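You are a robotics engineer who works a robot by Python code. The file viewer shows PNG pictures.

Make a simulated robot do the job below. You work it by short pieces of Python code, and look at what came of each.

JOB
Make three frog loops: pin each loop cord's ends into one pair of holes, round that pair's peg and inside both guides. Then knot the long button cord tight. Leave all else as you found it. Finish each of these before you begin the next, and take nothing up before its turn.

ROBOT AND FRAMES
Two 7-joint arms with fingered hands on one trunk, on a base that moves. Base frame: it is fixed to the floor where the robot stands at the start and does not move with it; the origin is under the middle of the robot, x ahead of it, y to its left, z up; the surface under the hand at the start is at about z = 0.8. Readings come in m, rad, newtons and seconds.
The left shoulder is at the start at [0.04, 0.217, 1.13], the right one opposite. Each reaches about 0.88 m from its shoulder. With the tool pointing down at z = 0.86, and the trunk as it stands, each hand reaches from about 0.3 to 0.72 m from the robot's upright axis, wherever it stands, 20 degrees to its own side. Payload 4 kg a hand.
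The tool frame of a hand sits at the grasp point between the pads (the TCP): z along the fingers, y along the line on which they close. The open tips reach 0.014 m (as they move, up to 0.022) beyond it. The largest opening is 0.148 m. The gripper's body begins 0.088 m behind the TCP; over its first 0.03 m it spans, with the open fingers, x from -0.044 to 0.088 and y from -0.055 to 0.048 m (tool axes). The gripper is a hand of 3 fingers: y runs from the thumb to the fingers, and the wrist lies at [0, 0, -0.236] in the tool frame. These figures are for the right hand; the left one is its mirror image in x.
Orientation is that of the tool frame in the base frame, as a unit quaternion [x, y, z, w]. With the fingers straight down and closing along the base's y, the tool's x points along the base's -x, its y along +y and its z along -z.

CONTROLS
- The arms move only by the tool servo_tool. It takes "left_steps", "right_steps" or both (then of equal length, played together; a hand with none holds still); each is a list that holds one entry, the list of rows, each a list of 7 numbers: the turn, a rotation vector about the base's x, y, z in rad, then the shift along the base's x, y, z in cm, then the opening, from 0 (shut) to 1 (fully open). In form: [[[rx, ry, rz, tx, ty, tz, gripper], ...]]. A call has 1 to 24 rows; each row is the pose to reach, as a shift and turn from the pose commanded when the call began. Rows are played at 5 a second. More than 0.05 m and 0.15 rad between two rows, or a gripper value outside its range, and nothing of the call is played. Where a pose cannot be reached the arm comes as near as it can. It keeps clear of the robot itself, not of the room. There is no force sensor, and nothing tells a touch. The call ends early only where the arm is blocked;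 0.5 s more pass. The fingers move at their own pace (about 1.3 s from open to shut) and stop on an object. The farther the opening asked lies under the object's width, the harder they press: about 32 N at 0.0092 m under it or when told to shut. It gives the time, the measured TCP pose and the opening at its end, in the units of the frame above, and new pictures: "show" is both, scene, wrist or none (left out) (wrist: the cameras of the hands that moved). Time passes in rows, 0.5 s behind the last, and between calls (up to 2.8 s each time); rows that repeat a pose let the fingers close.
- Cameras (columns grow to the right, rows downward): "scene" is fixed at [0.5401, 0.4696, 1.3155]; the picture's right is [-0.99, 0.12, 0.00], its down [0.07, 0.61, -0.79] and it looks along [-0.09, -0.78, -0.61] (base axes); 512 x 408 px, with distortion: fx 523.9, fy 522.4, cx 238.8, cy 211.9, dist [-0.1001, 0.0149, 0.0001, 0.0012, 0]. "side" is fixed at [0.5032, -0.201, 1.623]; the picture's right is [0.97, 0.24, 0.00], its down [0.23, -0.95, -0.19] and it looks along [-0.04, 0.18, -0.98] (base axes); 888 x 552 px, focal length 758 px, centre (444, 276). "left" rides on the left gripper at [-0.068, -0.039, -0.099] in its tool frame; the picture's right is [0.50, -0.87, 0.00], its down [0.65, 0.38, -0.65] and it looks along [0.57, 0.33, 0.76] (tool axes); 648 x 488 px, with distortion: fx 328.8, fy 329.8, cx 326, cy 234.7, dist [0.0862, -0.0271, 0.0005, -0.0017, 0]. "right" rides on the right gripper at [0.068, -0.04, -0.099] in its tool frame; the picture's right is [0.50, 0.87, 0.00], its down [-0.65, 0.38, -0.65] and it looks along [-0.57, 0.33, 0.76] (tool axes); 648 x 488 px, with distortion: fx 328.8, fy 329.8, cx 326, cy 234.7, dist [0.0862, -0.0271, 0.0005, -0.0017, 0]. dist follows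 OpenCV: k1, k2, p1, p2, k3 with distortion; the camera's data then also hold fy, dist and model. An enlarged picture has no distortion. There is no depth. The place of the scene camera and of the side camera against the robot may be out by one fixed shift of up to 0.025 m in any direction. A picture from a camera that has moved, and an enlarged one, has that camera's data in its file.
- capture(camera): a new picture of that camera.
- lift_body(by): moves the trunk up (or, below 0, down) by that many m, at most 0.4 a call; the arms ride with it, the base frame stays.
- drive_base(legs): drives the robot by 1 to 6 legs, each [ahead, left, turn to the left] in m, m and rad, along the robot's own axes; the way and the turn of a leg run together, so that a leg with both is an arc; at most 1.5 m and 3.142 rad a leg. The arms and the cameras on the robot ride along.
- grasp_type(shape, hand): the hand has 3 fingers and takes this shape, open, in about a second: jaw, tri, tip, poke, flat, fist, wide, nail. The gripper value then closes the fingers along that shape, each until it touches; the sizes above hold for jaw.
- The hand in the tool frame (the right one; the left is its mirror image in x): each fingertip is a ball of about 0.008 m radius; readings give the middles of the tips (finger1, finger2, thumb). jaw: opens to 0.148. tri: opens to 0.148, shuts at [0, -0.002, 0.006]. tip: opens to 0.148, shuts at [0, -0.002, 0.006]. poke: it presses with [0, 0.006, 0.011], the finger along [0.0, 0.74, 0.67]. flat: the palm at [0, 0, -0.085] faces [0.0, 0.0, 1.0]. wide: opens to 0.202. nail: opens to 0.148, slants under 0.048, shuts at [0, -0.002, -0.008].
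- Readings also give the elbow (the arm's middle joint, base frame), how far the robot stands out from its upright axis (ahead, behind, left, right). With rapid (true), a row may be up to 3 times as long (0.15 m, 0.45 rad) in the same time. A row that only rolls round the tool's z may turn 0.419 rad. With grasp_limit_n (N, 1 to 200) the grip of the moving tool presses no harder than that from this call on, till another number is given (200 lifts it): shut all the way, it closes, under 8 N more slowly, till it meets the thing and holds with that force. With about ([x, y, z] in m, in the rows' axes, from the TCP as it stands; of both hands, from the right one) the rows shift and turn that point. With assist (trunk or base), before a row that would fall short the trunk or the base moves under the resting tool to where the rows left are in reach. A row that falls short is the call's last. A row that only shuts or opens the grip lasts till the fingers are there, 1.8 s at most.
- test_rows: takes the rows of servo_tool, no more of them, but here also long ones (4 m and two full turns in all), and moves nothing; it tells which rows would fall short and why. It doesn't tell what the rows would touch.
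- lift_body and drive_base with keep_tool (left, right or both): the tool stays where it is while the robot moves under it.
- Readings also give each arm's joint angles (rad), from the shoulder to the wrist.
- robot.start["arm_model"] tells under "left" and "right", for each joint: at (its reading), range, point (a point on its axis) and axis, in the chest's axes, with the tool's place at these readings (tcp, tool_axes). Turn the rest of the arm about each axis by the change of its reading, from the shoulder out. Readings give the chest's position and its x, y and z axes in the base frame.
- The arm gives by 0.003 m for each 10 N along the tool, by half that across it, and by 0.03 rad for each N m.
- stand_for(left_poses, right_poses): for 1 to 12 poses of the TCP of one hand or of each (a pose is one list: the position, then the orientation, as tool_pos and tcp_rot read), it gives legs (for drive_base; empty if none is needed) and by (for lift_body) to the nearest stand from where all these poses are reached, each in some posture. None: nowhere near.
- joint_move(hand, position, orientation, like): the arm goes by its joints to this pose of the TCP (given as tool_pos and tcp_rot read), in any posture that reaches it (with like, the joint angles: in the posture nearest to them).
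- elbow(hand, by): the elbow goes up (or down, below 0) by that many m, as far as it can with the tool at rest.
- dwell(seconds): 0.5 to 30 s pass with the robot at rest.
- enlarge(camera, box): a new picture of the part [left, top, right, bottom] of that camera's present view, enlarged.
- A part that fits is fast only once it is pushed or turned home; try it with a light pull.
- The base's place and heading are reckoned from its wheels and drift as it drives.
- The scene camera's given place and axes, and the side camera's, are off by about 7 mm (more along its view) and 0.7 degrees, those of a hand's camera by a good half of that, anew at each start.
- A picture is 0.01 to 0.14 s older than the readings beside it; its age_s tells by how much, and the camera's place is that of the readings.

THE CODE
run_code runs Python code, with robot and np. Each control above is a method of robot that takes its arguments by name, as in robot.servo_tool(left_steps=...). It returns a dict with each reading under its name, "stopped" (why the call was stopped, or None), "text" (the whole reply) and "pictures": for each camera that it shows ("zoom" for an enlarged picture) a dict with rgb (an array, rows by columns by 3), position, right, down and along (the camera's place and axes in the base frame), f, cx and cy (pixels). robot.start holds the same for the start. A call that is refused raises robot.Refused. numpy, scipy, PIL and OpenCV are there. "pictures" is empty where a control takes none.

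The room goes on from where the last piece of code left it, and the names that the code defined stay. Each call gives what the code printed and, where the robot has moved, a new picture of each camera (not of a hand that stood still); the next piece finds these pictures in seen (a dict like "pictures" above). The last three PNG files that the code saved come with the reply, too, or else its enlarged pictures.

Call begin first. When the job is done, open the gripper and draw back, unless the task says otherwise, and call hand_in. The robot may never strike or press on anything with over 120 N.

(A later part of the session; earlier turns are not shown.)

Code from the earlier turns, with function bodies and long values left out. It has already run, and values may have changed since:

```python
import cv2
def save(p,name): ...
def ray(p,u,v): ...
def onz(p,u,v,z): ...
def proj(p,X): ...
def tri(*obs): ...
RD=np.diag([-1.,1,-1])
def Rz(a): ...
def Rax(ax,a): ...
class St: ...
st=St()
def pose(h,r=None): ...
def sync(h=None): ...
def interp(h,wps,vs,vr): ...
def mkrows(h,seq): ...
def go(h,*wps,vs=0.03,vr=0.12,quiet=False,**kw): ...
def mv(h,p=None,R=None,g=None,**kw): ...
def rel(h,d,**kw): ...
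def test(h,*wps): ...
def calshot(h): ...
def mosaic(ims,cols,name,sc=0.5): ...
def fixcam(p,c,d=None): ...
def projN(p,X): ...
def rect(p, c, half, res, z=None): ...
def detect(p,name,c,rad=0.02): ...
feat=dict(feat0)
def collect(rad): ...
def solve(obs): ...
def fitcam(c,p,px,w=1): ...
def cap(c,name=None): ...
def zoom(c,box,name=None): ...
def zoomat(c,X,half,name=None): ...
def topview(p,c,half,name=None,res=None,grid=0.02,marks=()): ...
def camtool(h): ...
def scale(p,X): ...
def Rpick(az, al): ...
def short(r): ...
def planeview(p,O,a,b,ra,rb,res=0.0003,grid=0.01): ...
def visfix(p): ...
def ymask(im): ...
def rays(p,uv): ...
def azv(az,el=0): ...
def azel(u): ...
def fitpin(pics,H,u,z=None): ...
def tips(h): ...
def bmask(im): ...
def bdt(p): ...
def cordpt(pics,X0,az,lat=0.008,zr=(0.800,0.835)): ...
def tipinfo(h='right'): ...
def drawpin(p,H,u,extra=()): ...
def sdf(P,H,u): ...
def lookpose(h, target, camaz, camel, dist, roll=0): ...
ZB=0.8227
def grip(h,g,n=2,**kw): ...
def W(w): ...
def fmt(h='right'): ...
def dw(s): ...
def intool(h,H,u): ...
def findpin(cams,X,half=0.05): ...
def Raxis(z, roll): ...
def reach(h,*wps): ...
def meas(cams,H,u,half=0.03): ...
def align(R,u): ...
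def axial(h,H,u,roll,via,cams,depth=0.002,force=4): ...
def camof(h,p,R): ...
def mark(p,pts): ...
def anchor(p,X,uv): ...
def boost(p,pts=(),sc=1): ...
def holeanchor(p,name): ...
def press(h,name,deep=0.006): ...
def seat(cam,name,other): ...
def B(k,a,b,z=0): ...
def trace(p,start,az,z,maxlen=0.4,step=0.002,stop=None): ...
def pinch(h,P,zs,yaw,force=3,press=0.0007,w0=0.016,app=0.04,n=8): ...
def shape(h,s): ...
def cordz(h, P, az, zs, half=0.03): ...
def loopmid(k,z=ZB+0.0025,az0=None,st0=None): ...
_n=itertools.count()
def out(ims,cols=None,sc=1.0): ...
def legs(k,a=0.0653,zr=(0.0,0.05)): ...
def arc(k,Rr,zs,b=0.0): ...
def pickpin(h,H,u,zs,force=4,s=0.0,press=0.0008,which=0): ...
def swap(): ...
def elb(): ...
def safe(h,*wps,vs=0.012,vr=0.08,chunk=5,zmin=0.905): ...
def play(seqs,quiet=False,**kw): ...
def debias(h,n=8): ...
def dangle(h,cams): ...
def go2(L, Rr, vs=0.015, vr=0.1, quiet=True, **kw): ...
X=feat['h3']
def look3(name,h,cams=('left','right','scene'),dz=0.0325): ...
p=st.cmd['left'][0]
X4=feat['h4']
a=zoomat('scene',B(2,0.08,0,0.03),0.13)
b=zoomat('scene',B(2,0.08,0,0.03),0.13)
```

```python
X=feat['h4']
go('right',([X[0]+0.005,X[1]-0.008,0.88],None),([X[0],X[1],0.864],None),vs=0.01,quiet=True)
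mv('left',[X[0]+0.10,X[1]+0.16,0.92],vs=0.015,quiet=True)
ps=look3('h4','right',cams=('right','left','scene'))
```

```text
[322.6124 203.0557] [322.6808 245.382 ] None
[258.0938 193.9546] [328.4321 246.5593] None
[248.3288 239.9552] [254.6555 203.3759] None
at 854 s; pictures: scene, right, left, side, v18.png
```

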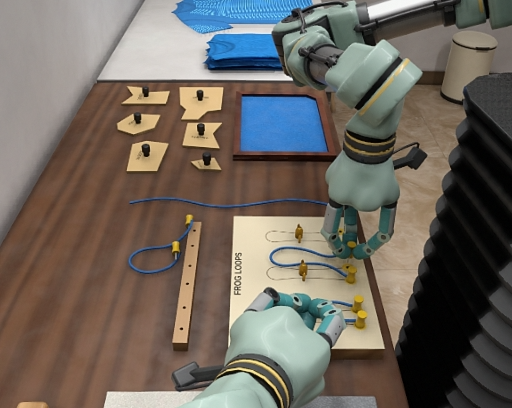

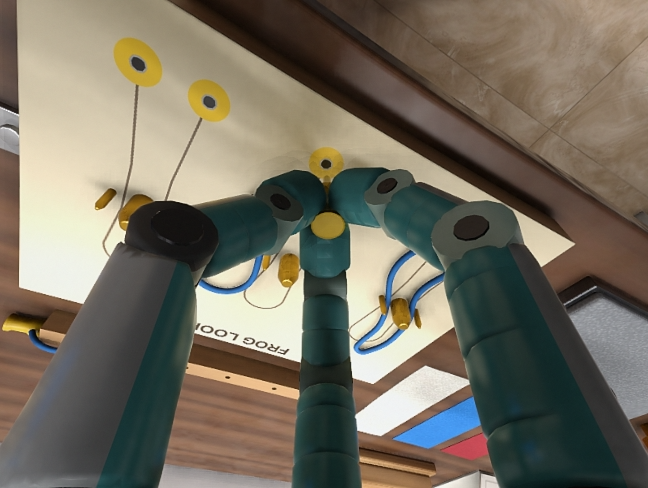

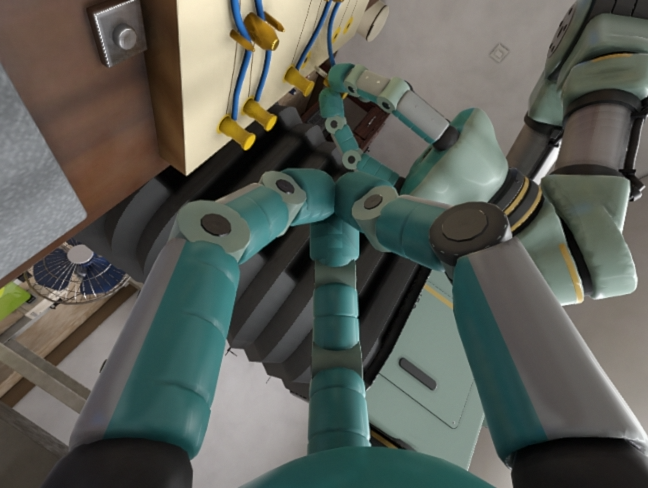

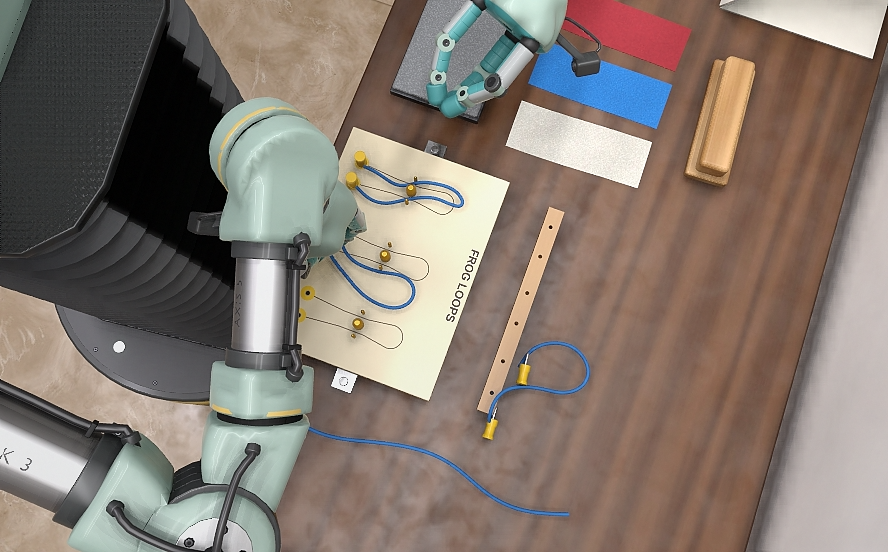

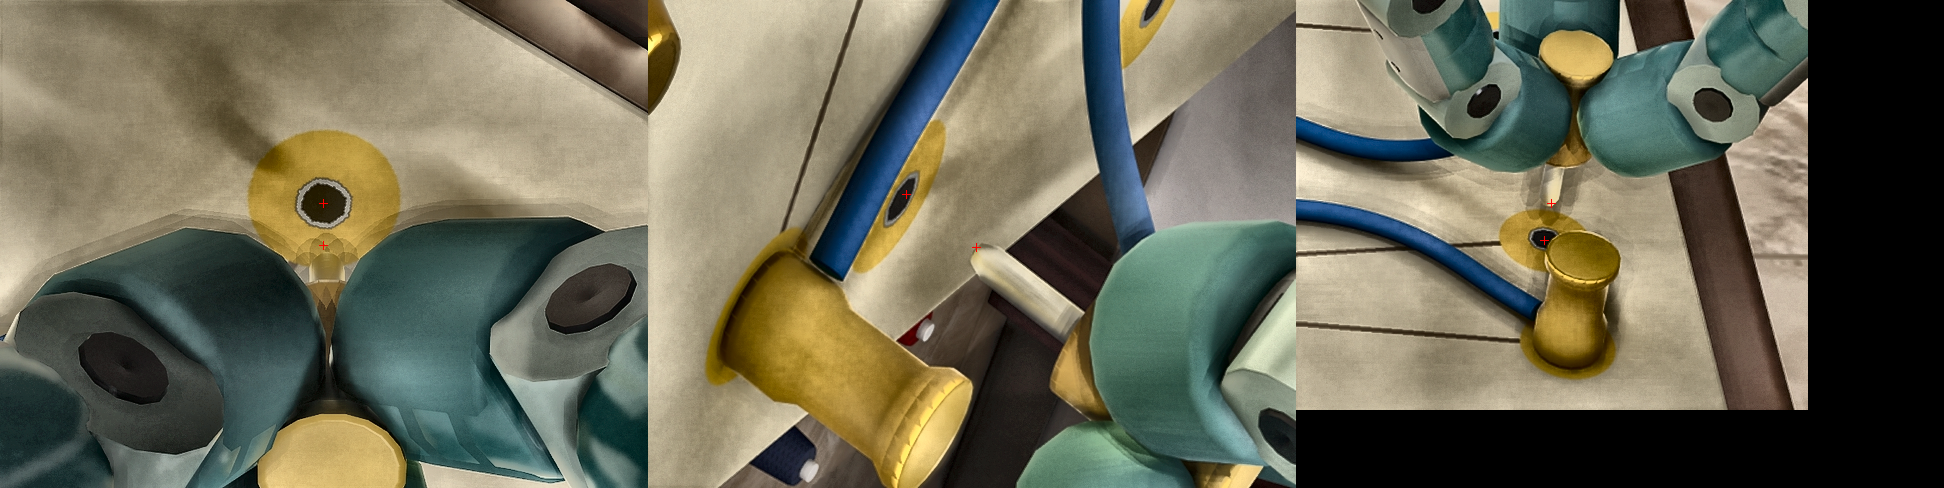

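```python
a=anchor(ps[0],X,(324,203)); b=anchor(ps[1],X,(252,198))
T,e=tri((a,326,250),(b,326,252)); print((T-X)*1000,e)
d=X+[0,0,0.002]-T; rel('right',d,vs=0.003,quiet=True); print(st.cmd['right'][0])
ps=look3('h4','right',cams=('right','left','scene'))
```

```text
[0.239  0.2232 9.2469] [8.315889415722978e-05, 8.315889415726617e-05]
[ 0.352  -0.0411  0.8568]
[324.4744 203.0992] [323.3874 207.9701] None
[262.4816 192.0442] [275.4624 202.015 ] None
[248.3288 239.9552] [250.4145 232.6224] None
at 855 s; pictures: scene, right, side, v19.png
```

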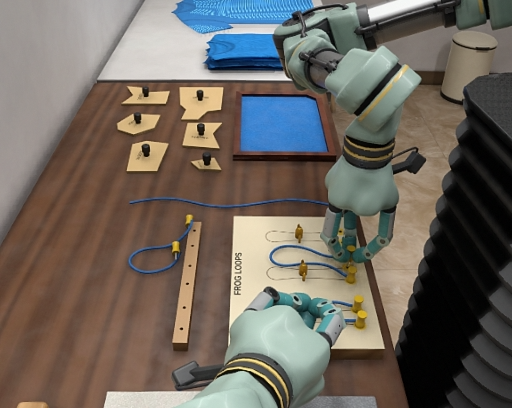

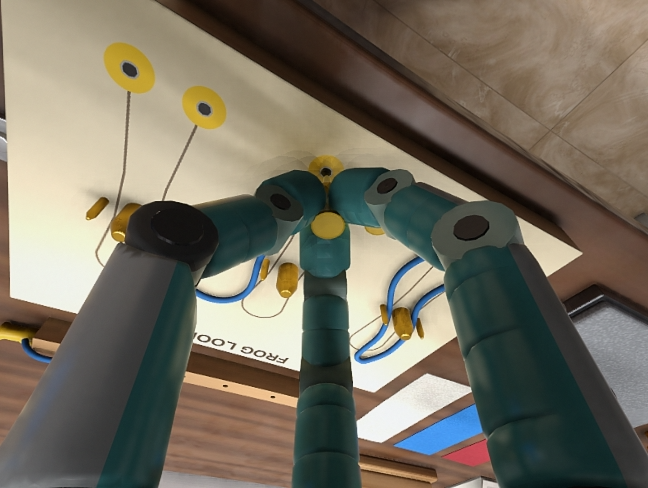

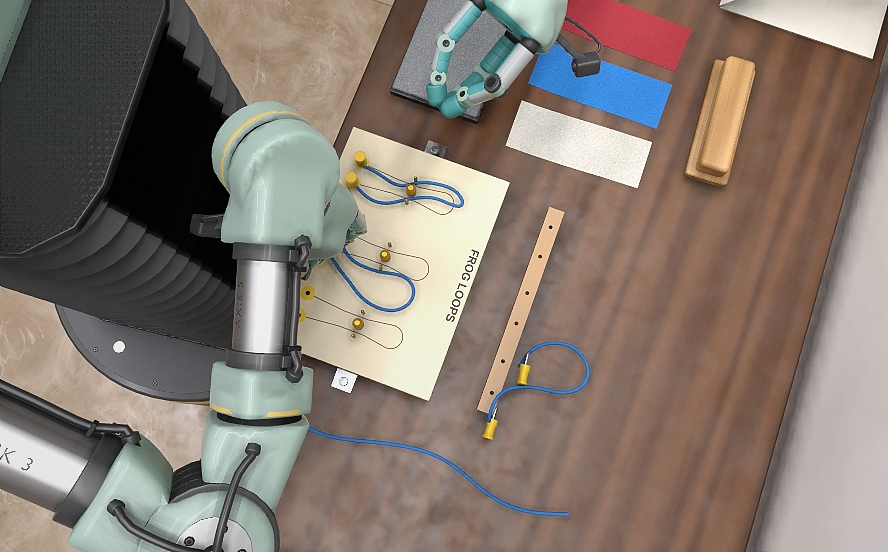

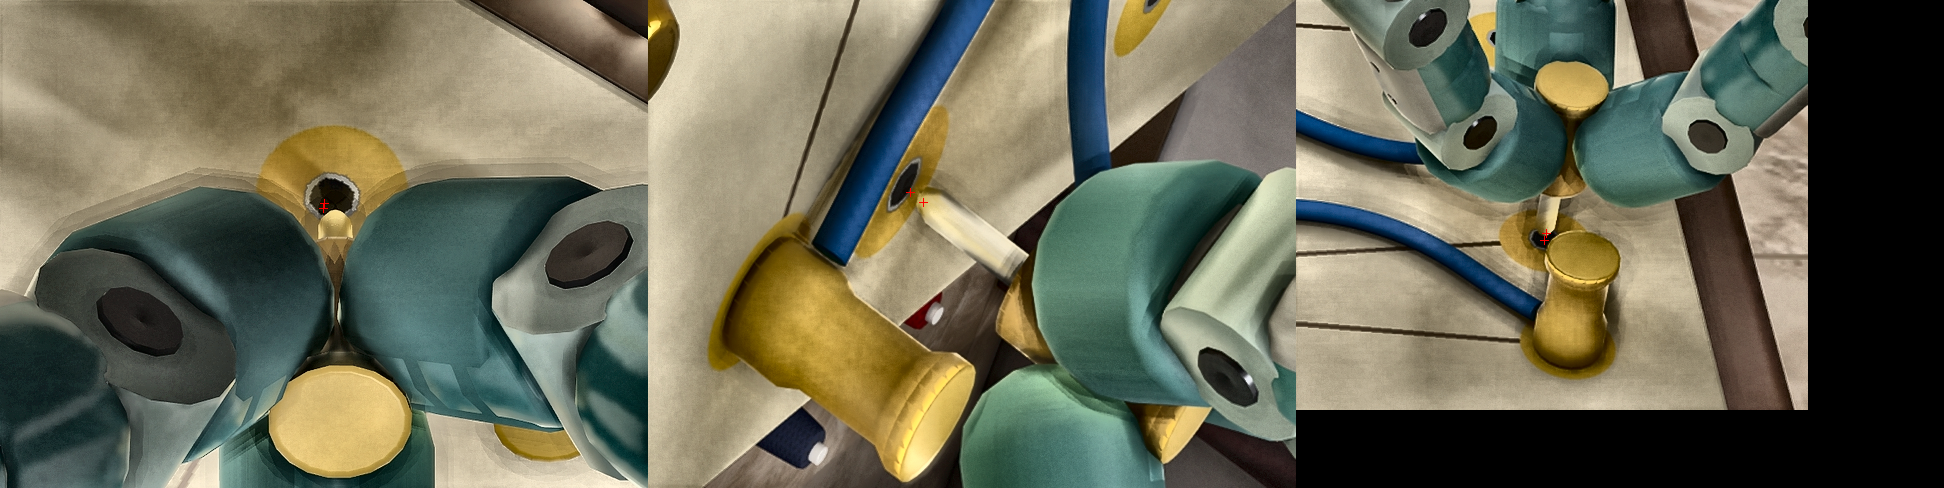

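```python
p=st.cmd['right'][0]
mv('right',[p[0],p[1],0.848],vs=0.002,quiet=True); a=zoomat('left',X+[0,0,0.008],0.025)
mv('right',[p[0],p[1],0.841],vs=0.002); print(fmt('right')); b=zoomat('left',X+[0,0,0.008],0.025)
out([a,b],2,1)
```

```text
right pos [ 0.352  -0.0416  0.8442] err [ 0.0379 -0.5285  3.2   ] rerr [-0.11  0.12  0.35] w 0.0047
r [9.9 8.9 8.6] z [5.2 4.7 6.2] w 4.7
at 858 s; pictures: scene, right, side, v20.png
```

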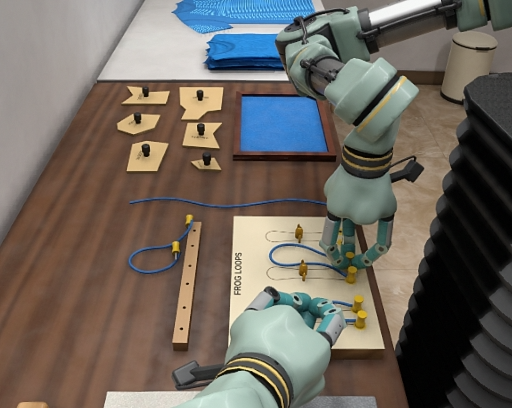

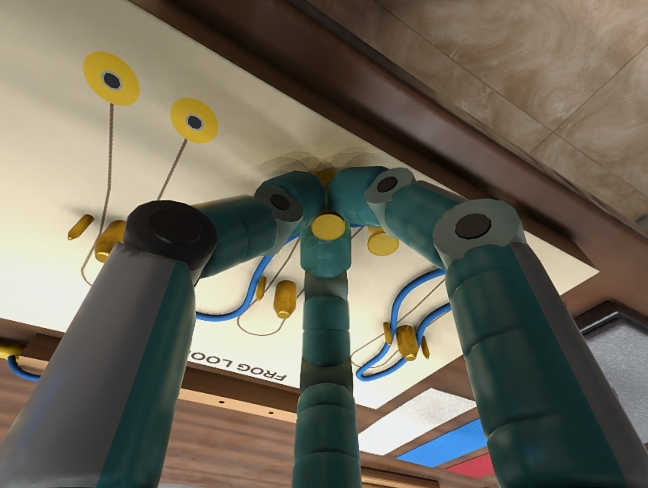

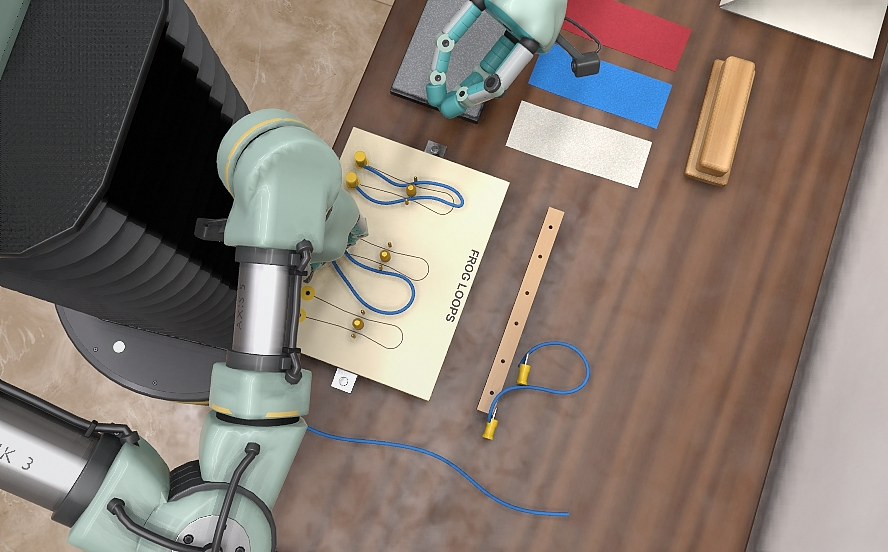

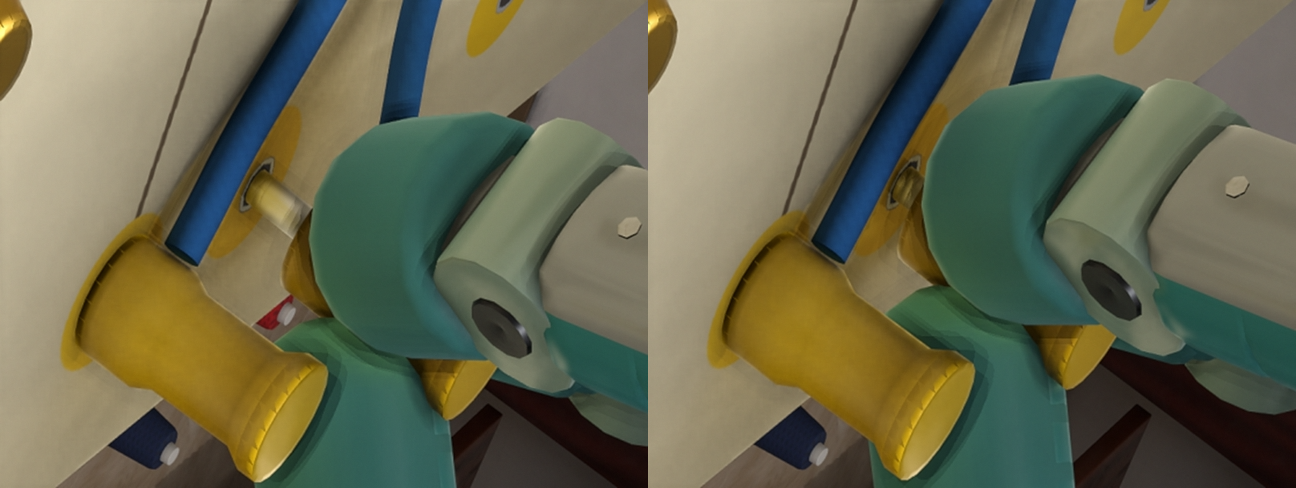

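```python
grip('right',W(0.022),n=4); rel('right',[0,0,0.036],vs=0.006,quiet=True)
a=seat('left','h4','h5')
press('right','h4')
b=seat('left','h4','h5')
out([a,b],2,1)
```

```text
right pos [ 0.3522 -0.041   0.8567] err [-0.0012 -0.1516  5.7   ] rerr [-0.01 -0.11  0.35] w 0.0
r [8.5 8.5 6.3] z [7.1 7.3 6.2] w 0.0
at 868 s; pictures: scene, right, side, v21.png
```

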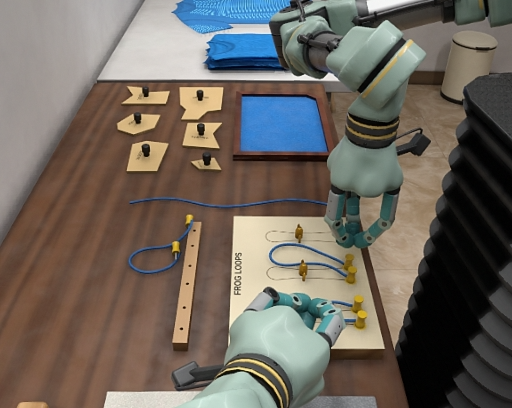

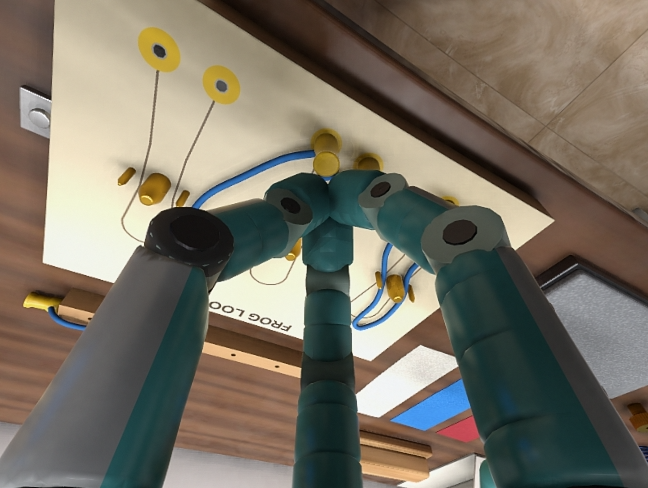

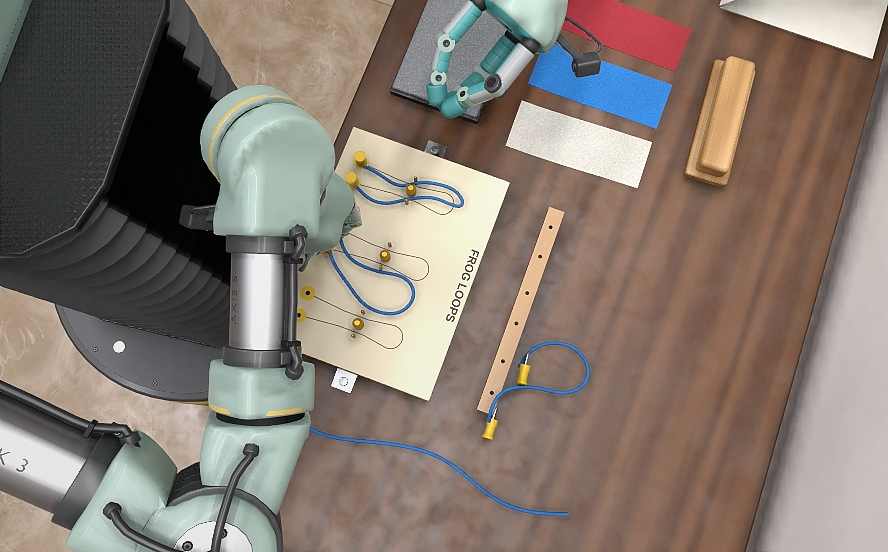

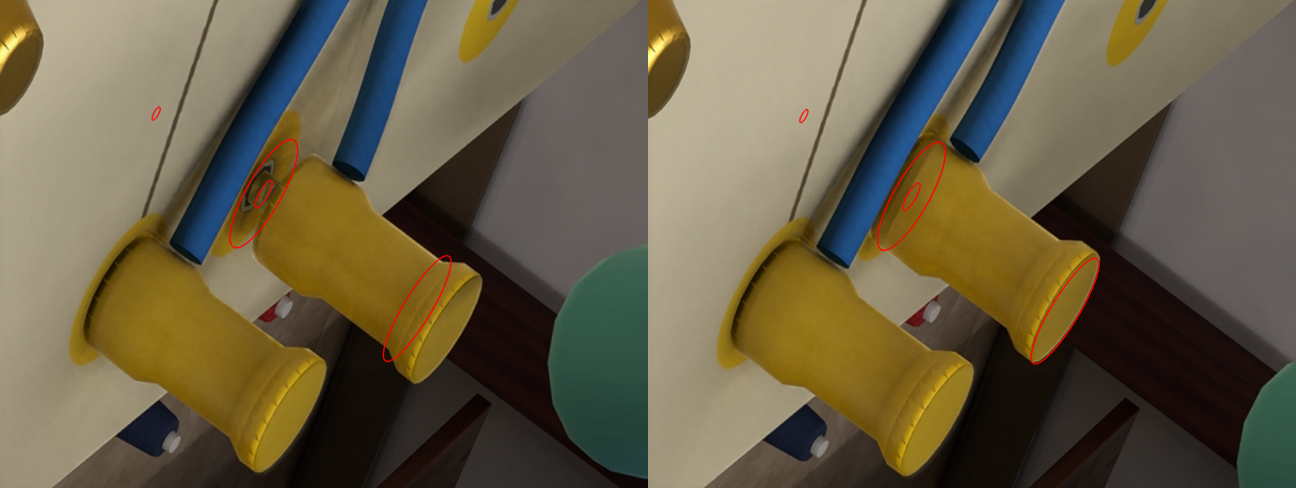

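```python
go('right',([X[0],X[1]-0.02,0.95],None),([0.42,-0.30,0.98],None),quiet=True)
lp,lR=lookpose('left',B(2,0.06,0,0.02),75,35,0.27); print(lp, reach('left',([0.42,0.22,1.0],None),(lp,lR)))
go('left',([0.42,0.22,1.0],None),quiet=True)
T,P,azn,im=loopmid(2); out([im],1,1)
```

```text
[0.4439 0.0812 0.9209] ok
len 0.252 end [ 0.3598 -0.0486] mid [ 0.4582 -0.0786] inward 162.18077752584878
at 874 s; pictures: scene, right, left, side, v22.png
```

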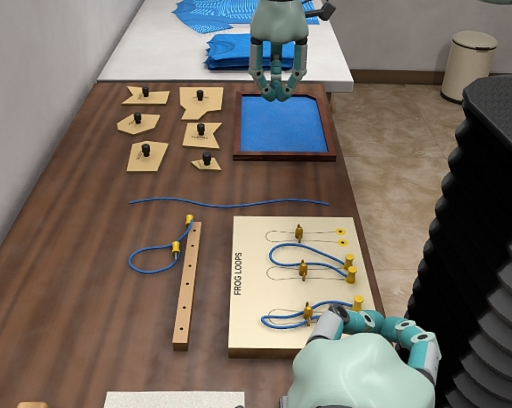

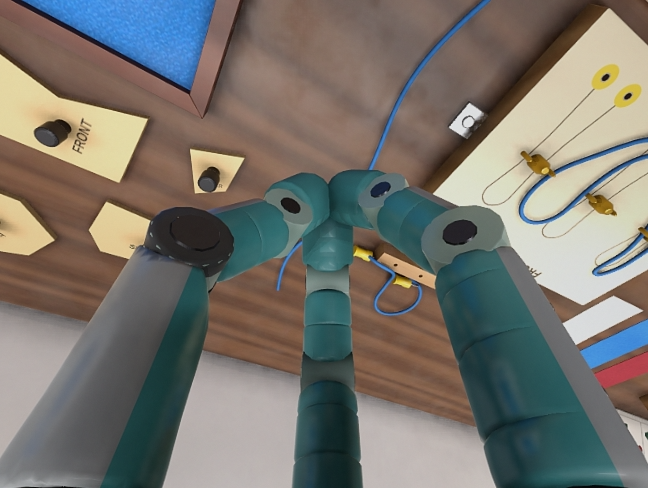

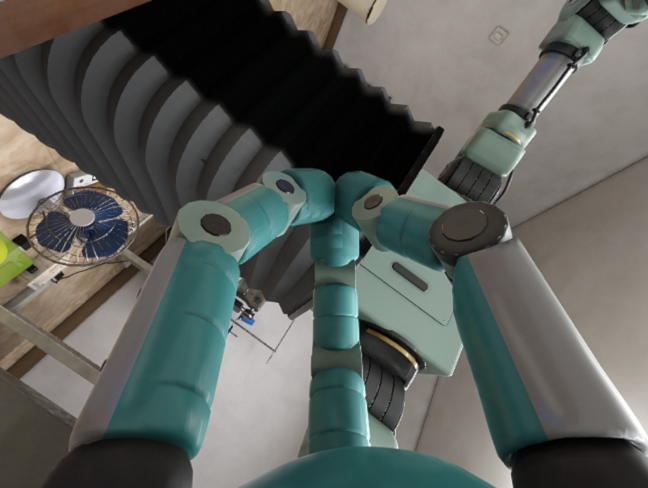

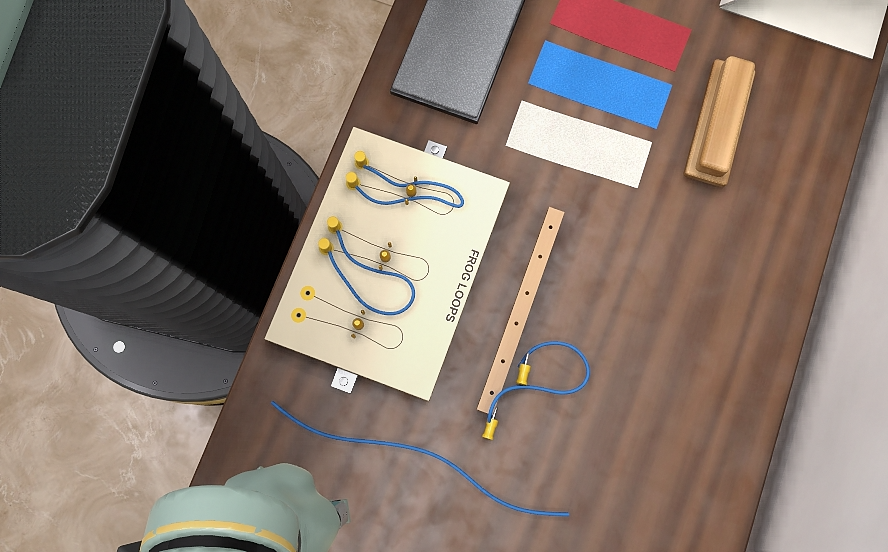

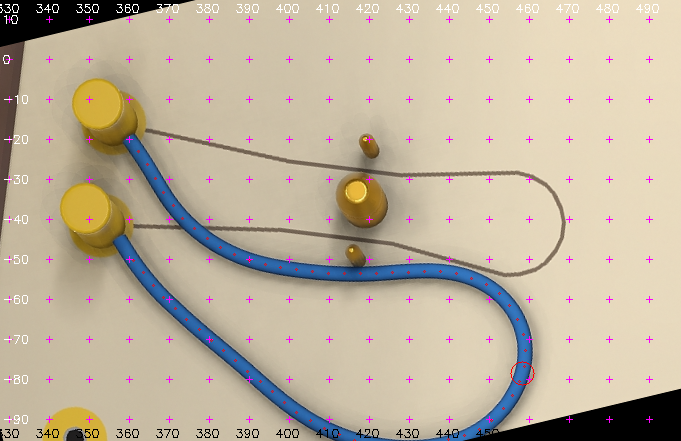

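```python
mv('right',[P[0],P[1]-0.03,0.93],Rz(azn-150)@RD,quiet=True)
a=pinch('right',P,ZB,azn-150,force=200,press=0.0,n=5)
rel('right',[0,0,0.02],vs=0.005,quiet=True)
b=zoomat('right',[P[0],P[1],ZB+0.02],0.03); c=zoomat('scene',[P[0]-0.03,P[1],ZB+0.02],0.08)
out([a,b,c],3,0.9)
```

```text
right pos [ 0.4578 -0.0777  0.8372] err [-0.3861  0.9404  0.    ] rerr [0.   0.   0.11] w 0.0157
r [5.  5.5 2.9] z [7.5 7.6 7.2] w 0.0
at 884 s; pictures: scene, right, side, v23.png
```

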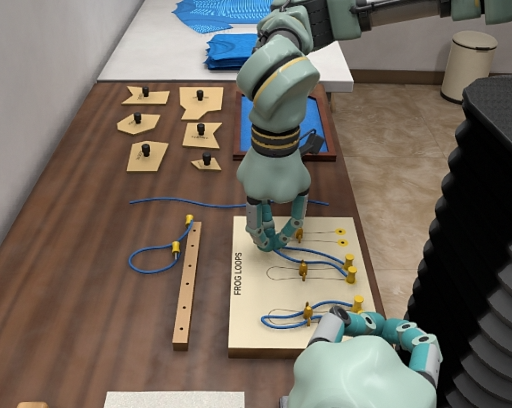

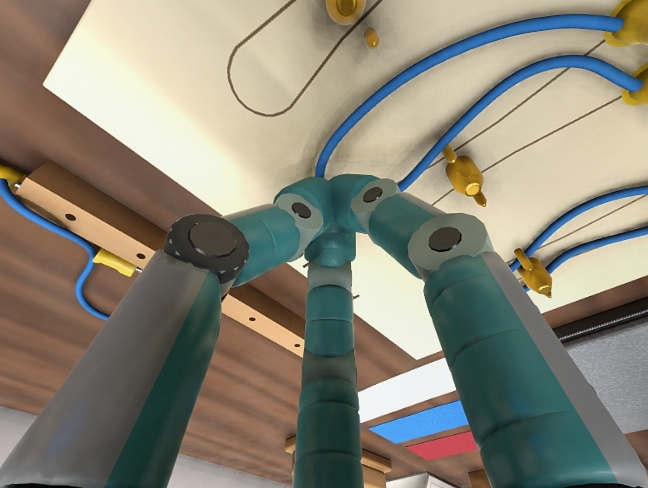

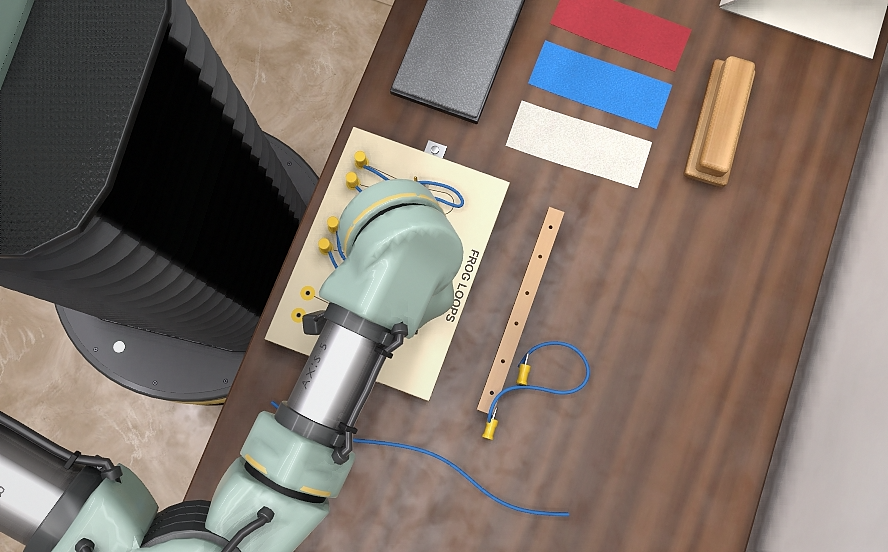

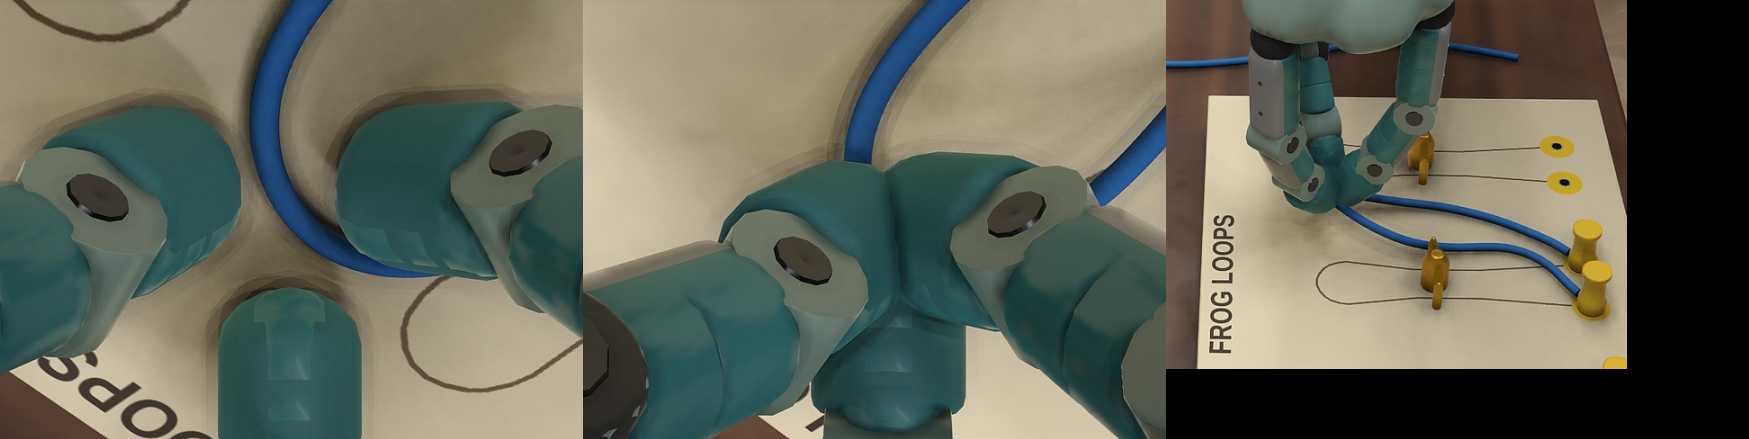

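```python
k=2
go('right',(B(k,0.103,-0.036,0.06),None),(B(k,0.103,-0.032,0.08),Rz(18)@RD),(B(k,0.112,-0.012,0.079),Rz(23)@RD),(B(k,0.119,0,0.074),None),vs=0.006,quiet=True)
go('left',(lp+[0,0.03,0.03],lR,1.0),(lp+[0,0.01,0],None),quiet=True)
ps=legs(k); out(ps,2,1)
```

```text
a 0.0653 [(-6.5, 22.2, 1.8), (-7.5, 24.5, 1.8), (9.3, 34.0, 1.7)]
at 894 s; pictures: scene, right, left, side, v24.png
```

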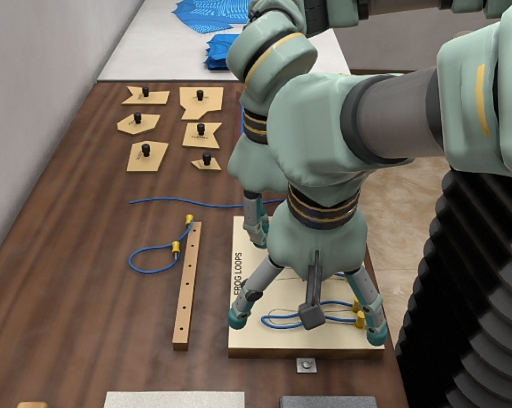

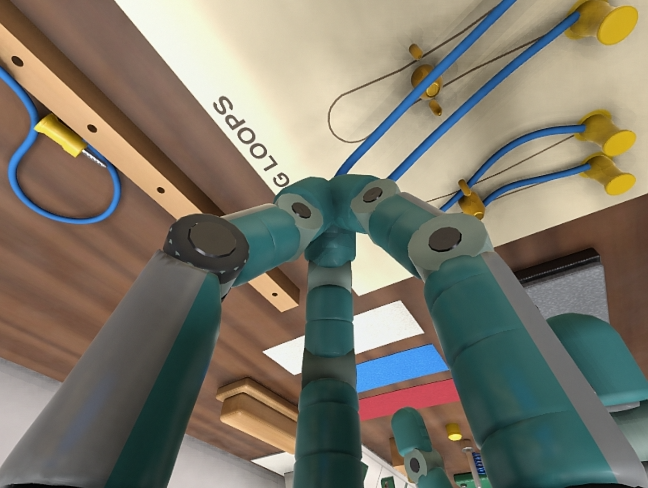

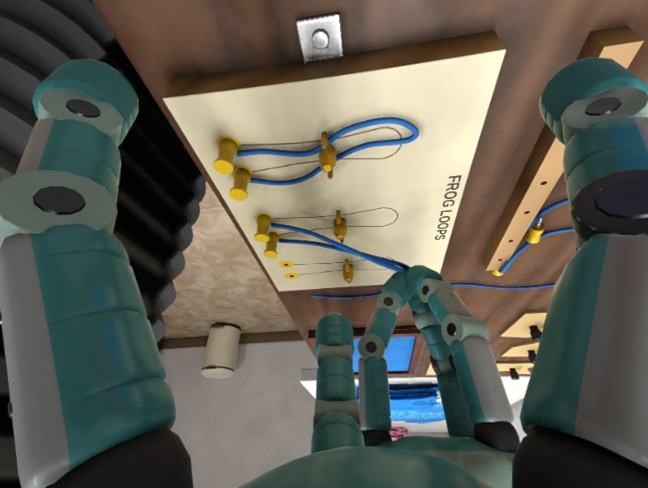

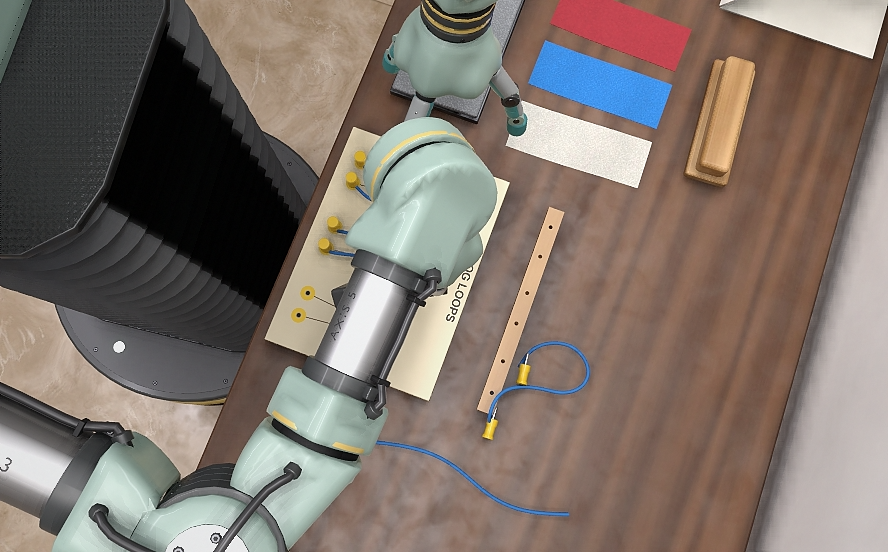

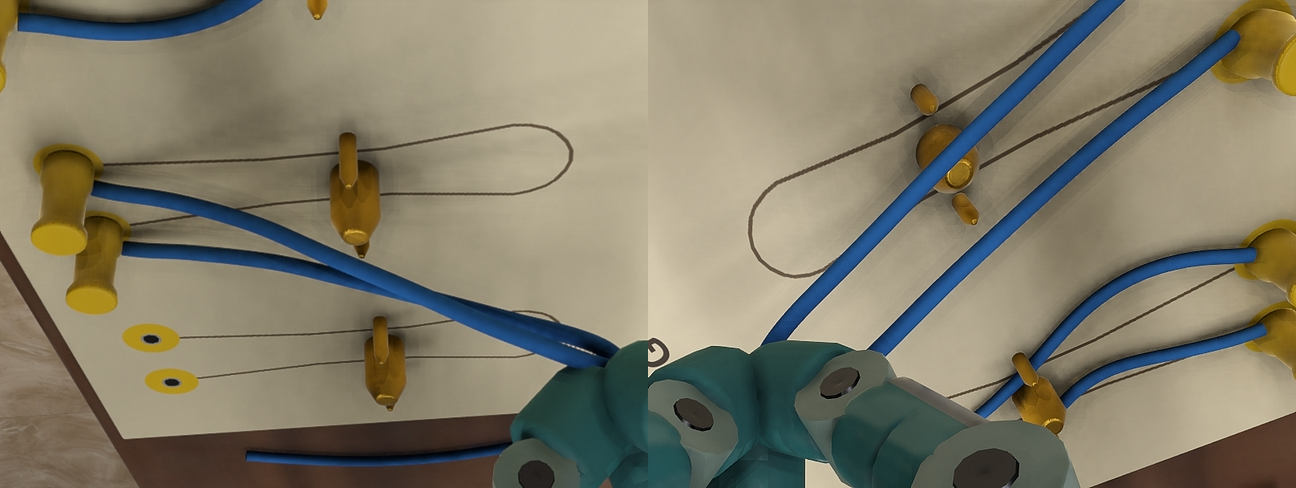

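```python
go('right',*arc(k,0.127,[0.065,0.055,0.045,0.037],b=-0.001),vs=0.003,quiet=True)
ps=legs(k); out(ps,2,1)
```

```text
a 0.0653 [(-6.2, 2.0, 1.1), (8.0, 12.2, 1.1)]
at 900 s; pictures: scene, right, side, v25.png
```

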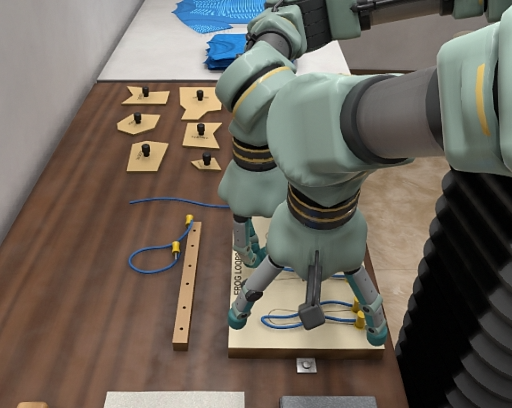

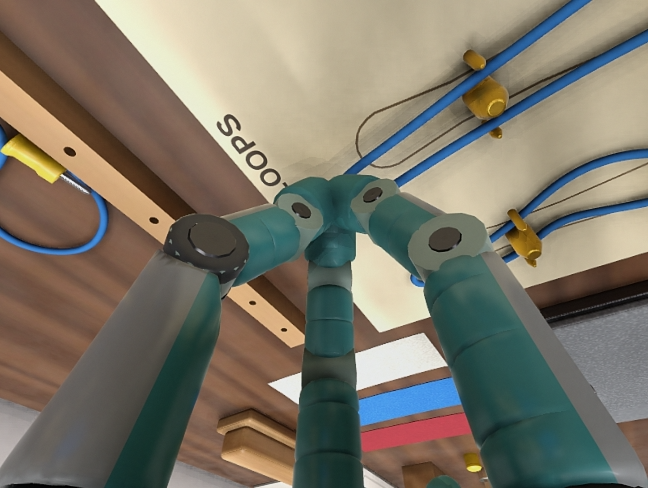

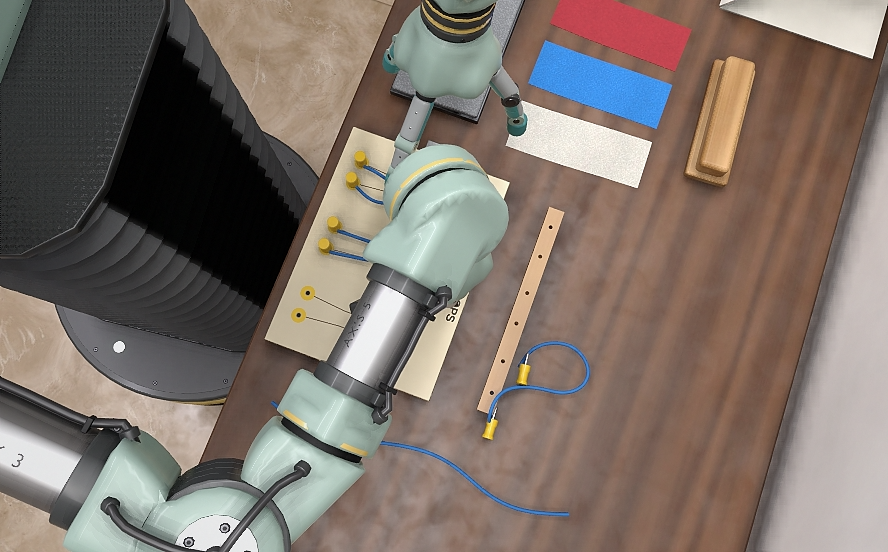

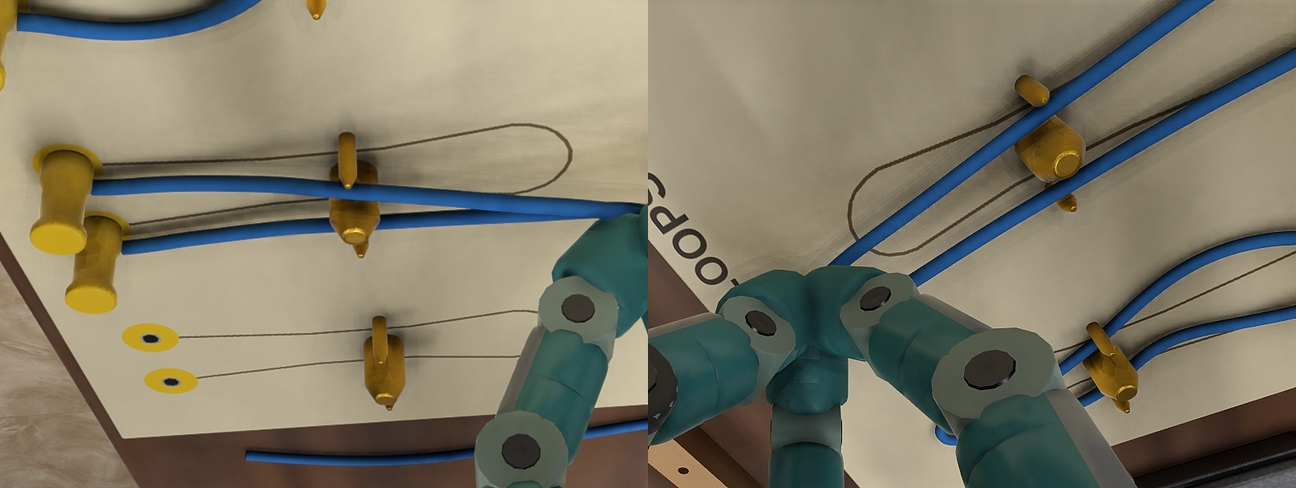

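```python
go('right',*arc(k,0.1265,[0.03,0.022,0.016],b=0.0),vs=0.003,quiet=True)
mv('right',B(k,0.130,0,0.0155),vs=0.002,quiet=True)
a=legs(k)
grip('right',W(0.012),n=4)
go('right',(B(k,0.130,0,0.035),None),vs=0.004,quiet=True)
b=legs(k)
go('right',(B(k,0.13,-0.01,0.10),None),([0.45,-0.30,1.0],None),quiet=True)
go('left',(lp+[0,0.04,0.05],None),([0.36,0.30,1.0],Rz(60)@RD,W(0.05)),quiet=True)
p=zoomat('side',B(2,0.06,0),0.11)
out(a+b+[p],3,0.8)
```

```text
a 0.0653 []
a 0.0653 []
at 915 s; pictures: scene, right, left, side
```

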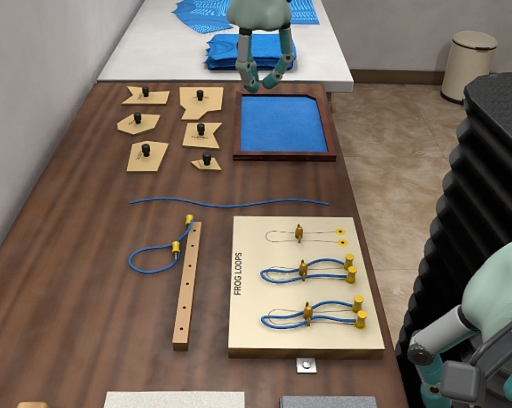

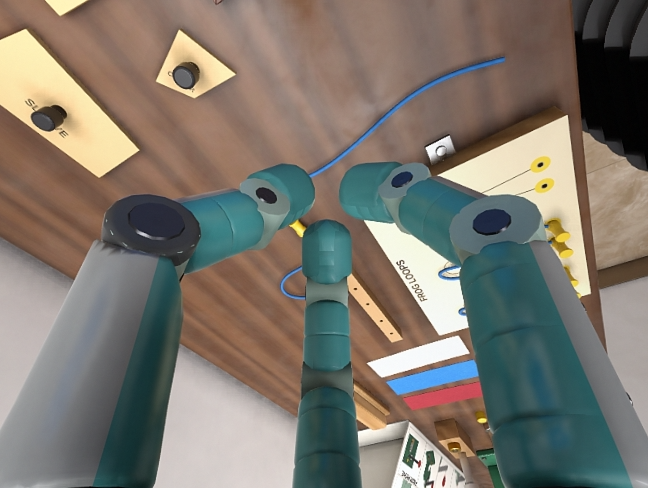

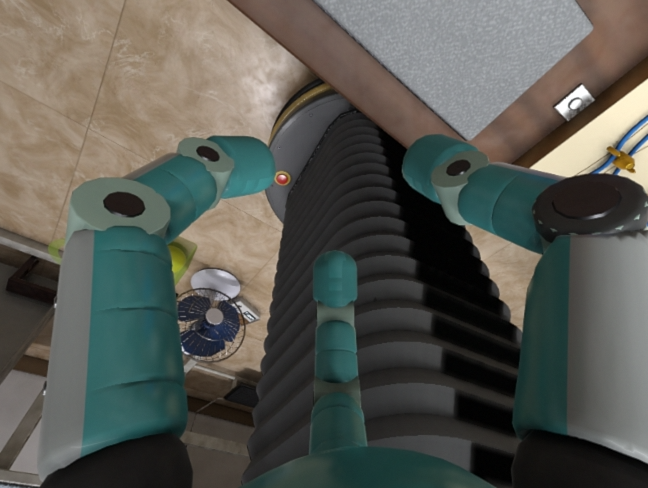

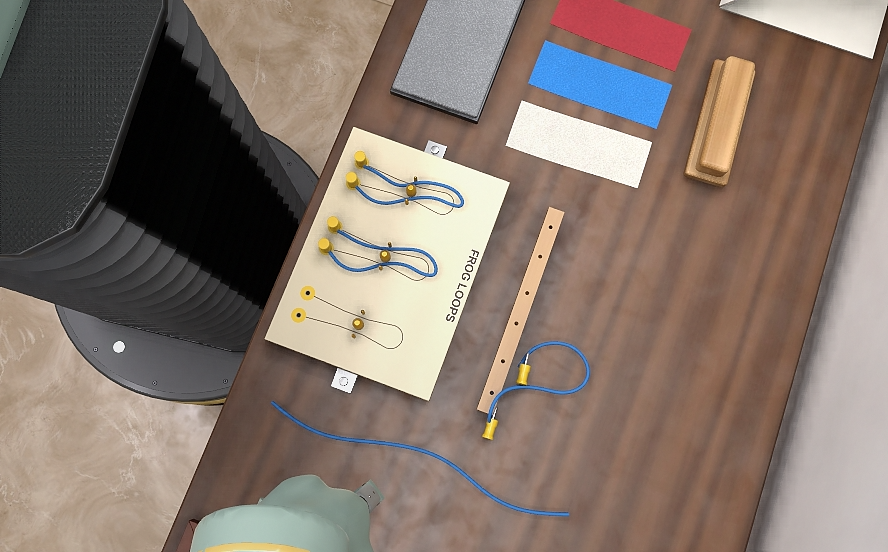

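```python
p=zoomat('side',B(2,0.06,0.04),0.08); q=zoomat('side',[0.60,-0.14,0.805],0.07)
out([p,q],2,1)
```

```text
at 915 s; pictures: v27.png
```

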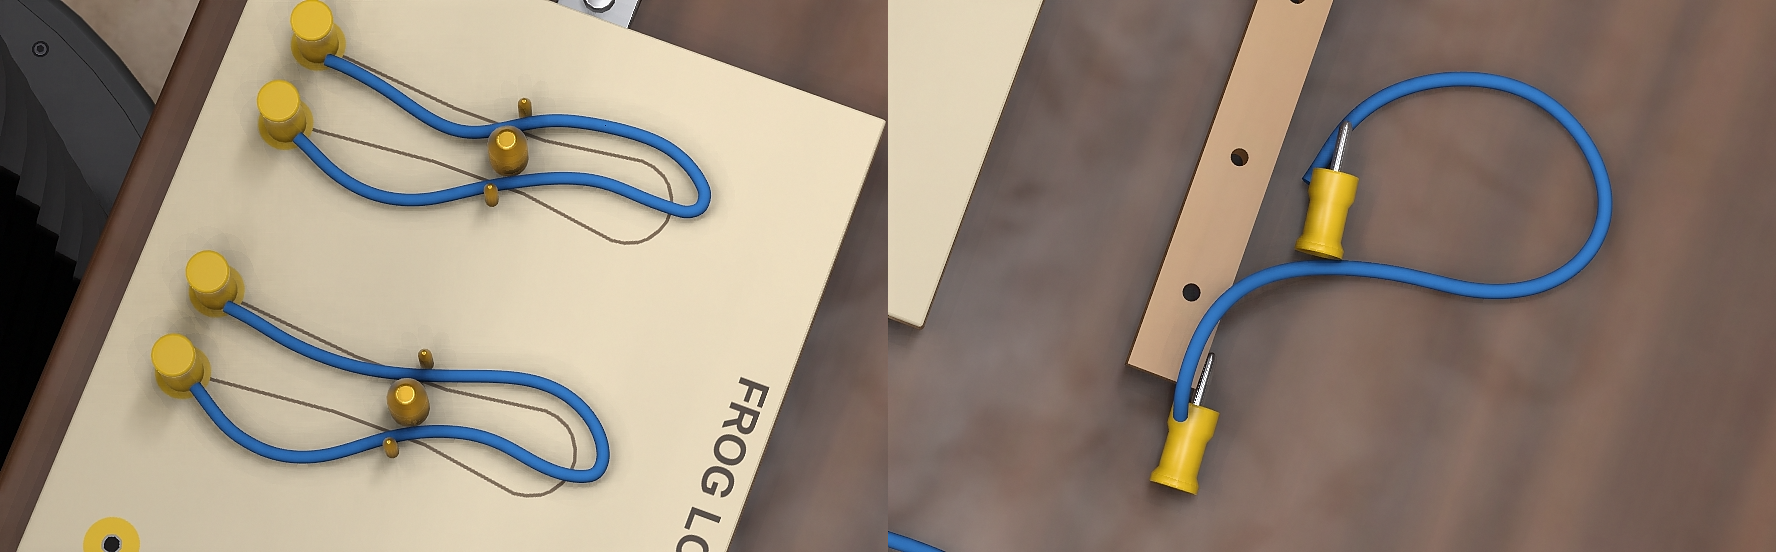

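```python
ps,C,e=findpin(['side','scene'],np.array([0.573,-0.19,0.807]),0.04); print(C,e)
H2,u2=fitpin(ps,C-azv(90)*0.01,azv(90),z=0.807)
ps1,C,e=findpin(['side','scene'],np.array([0.592,-0.124,0.807]),0.04); print(C,e)
H1,u1=fitpin(ps1,C-azv(90)*0.01,azv(90),z=0.807)
im=topview(q,[0.60,-0.16,0.812],(0.07,0.07),res=0.00025,grid=0.01,marks=[(H2[0],H2[1],0.002),(H1[0],H1[1],0.002)])
out([im,drawpin(ps[0],H2,u2),drawpin(ps[1],H2,u2)],3,0.9)
```

```text
[ 0.5731 -0.1911  0.8097] [0.00014571974226760433, 0.0001457197422675144]
pin head [ 0.5719 -0.2005  0.807 ] az,el (85.9, 0.0) medres 0.25
[ 0.595  -0.1252  0.8091] [0.00010432805308060181, 0.00010432805308066139]
pin head [ 0.5951 -0.1354  0.807 ] az,el (89.7, 0.0) medres 0.31
at 915 s; pictures: none, as the robot has not moved
```

```python
from PIL import Image
def out(ims,cols=None,sc=1.0):
    ims=[np.asarray(i['rgb'] if isinstance(i,dict) else i).astype(np.uint8)[...,:3] for i in ims]; cols=cols or len(ims)
    rows=[ims[i:i+cols] for i in range(0,len(ims),cols)]
    Wd=max(sum(i.shape[1] for i in r) for r in rows); Ht=sum(max(i.shape[0] for i in r) for r in rows)
    M=np.zeros((Ht,Wd,3),np.uint8); y=0
    for r in rows:
        x=0
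        for i in r: M[y:y+i.shape[0],x:x+i.shape[1]]=i; x+=i.shape[1]
        y+=max(i.shape[0] for i in r)
    s=min(sc,1950/Wd,1500/Ht)
    if s!=1: M=cv2.resize(M,None,fx=s,fy=s,interpolation=cv2.INTER_AREA); print('scale',round(s,3))
    Image.fromarray(M).save('v%d.png'%next(_n))
out([im,drawpin(ps[0],H2,u2),drawpin(ps[1],H2,u2)],3,1)
```

```text
scale 0.994
at 915 s; pictures: v29.png
```

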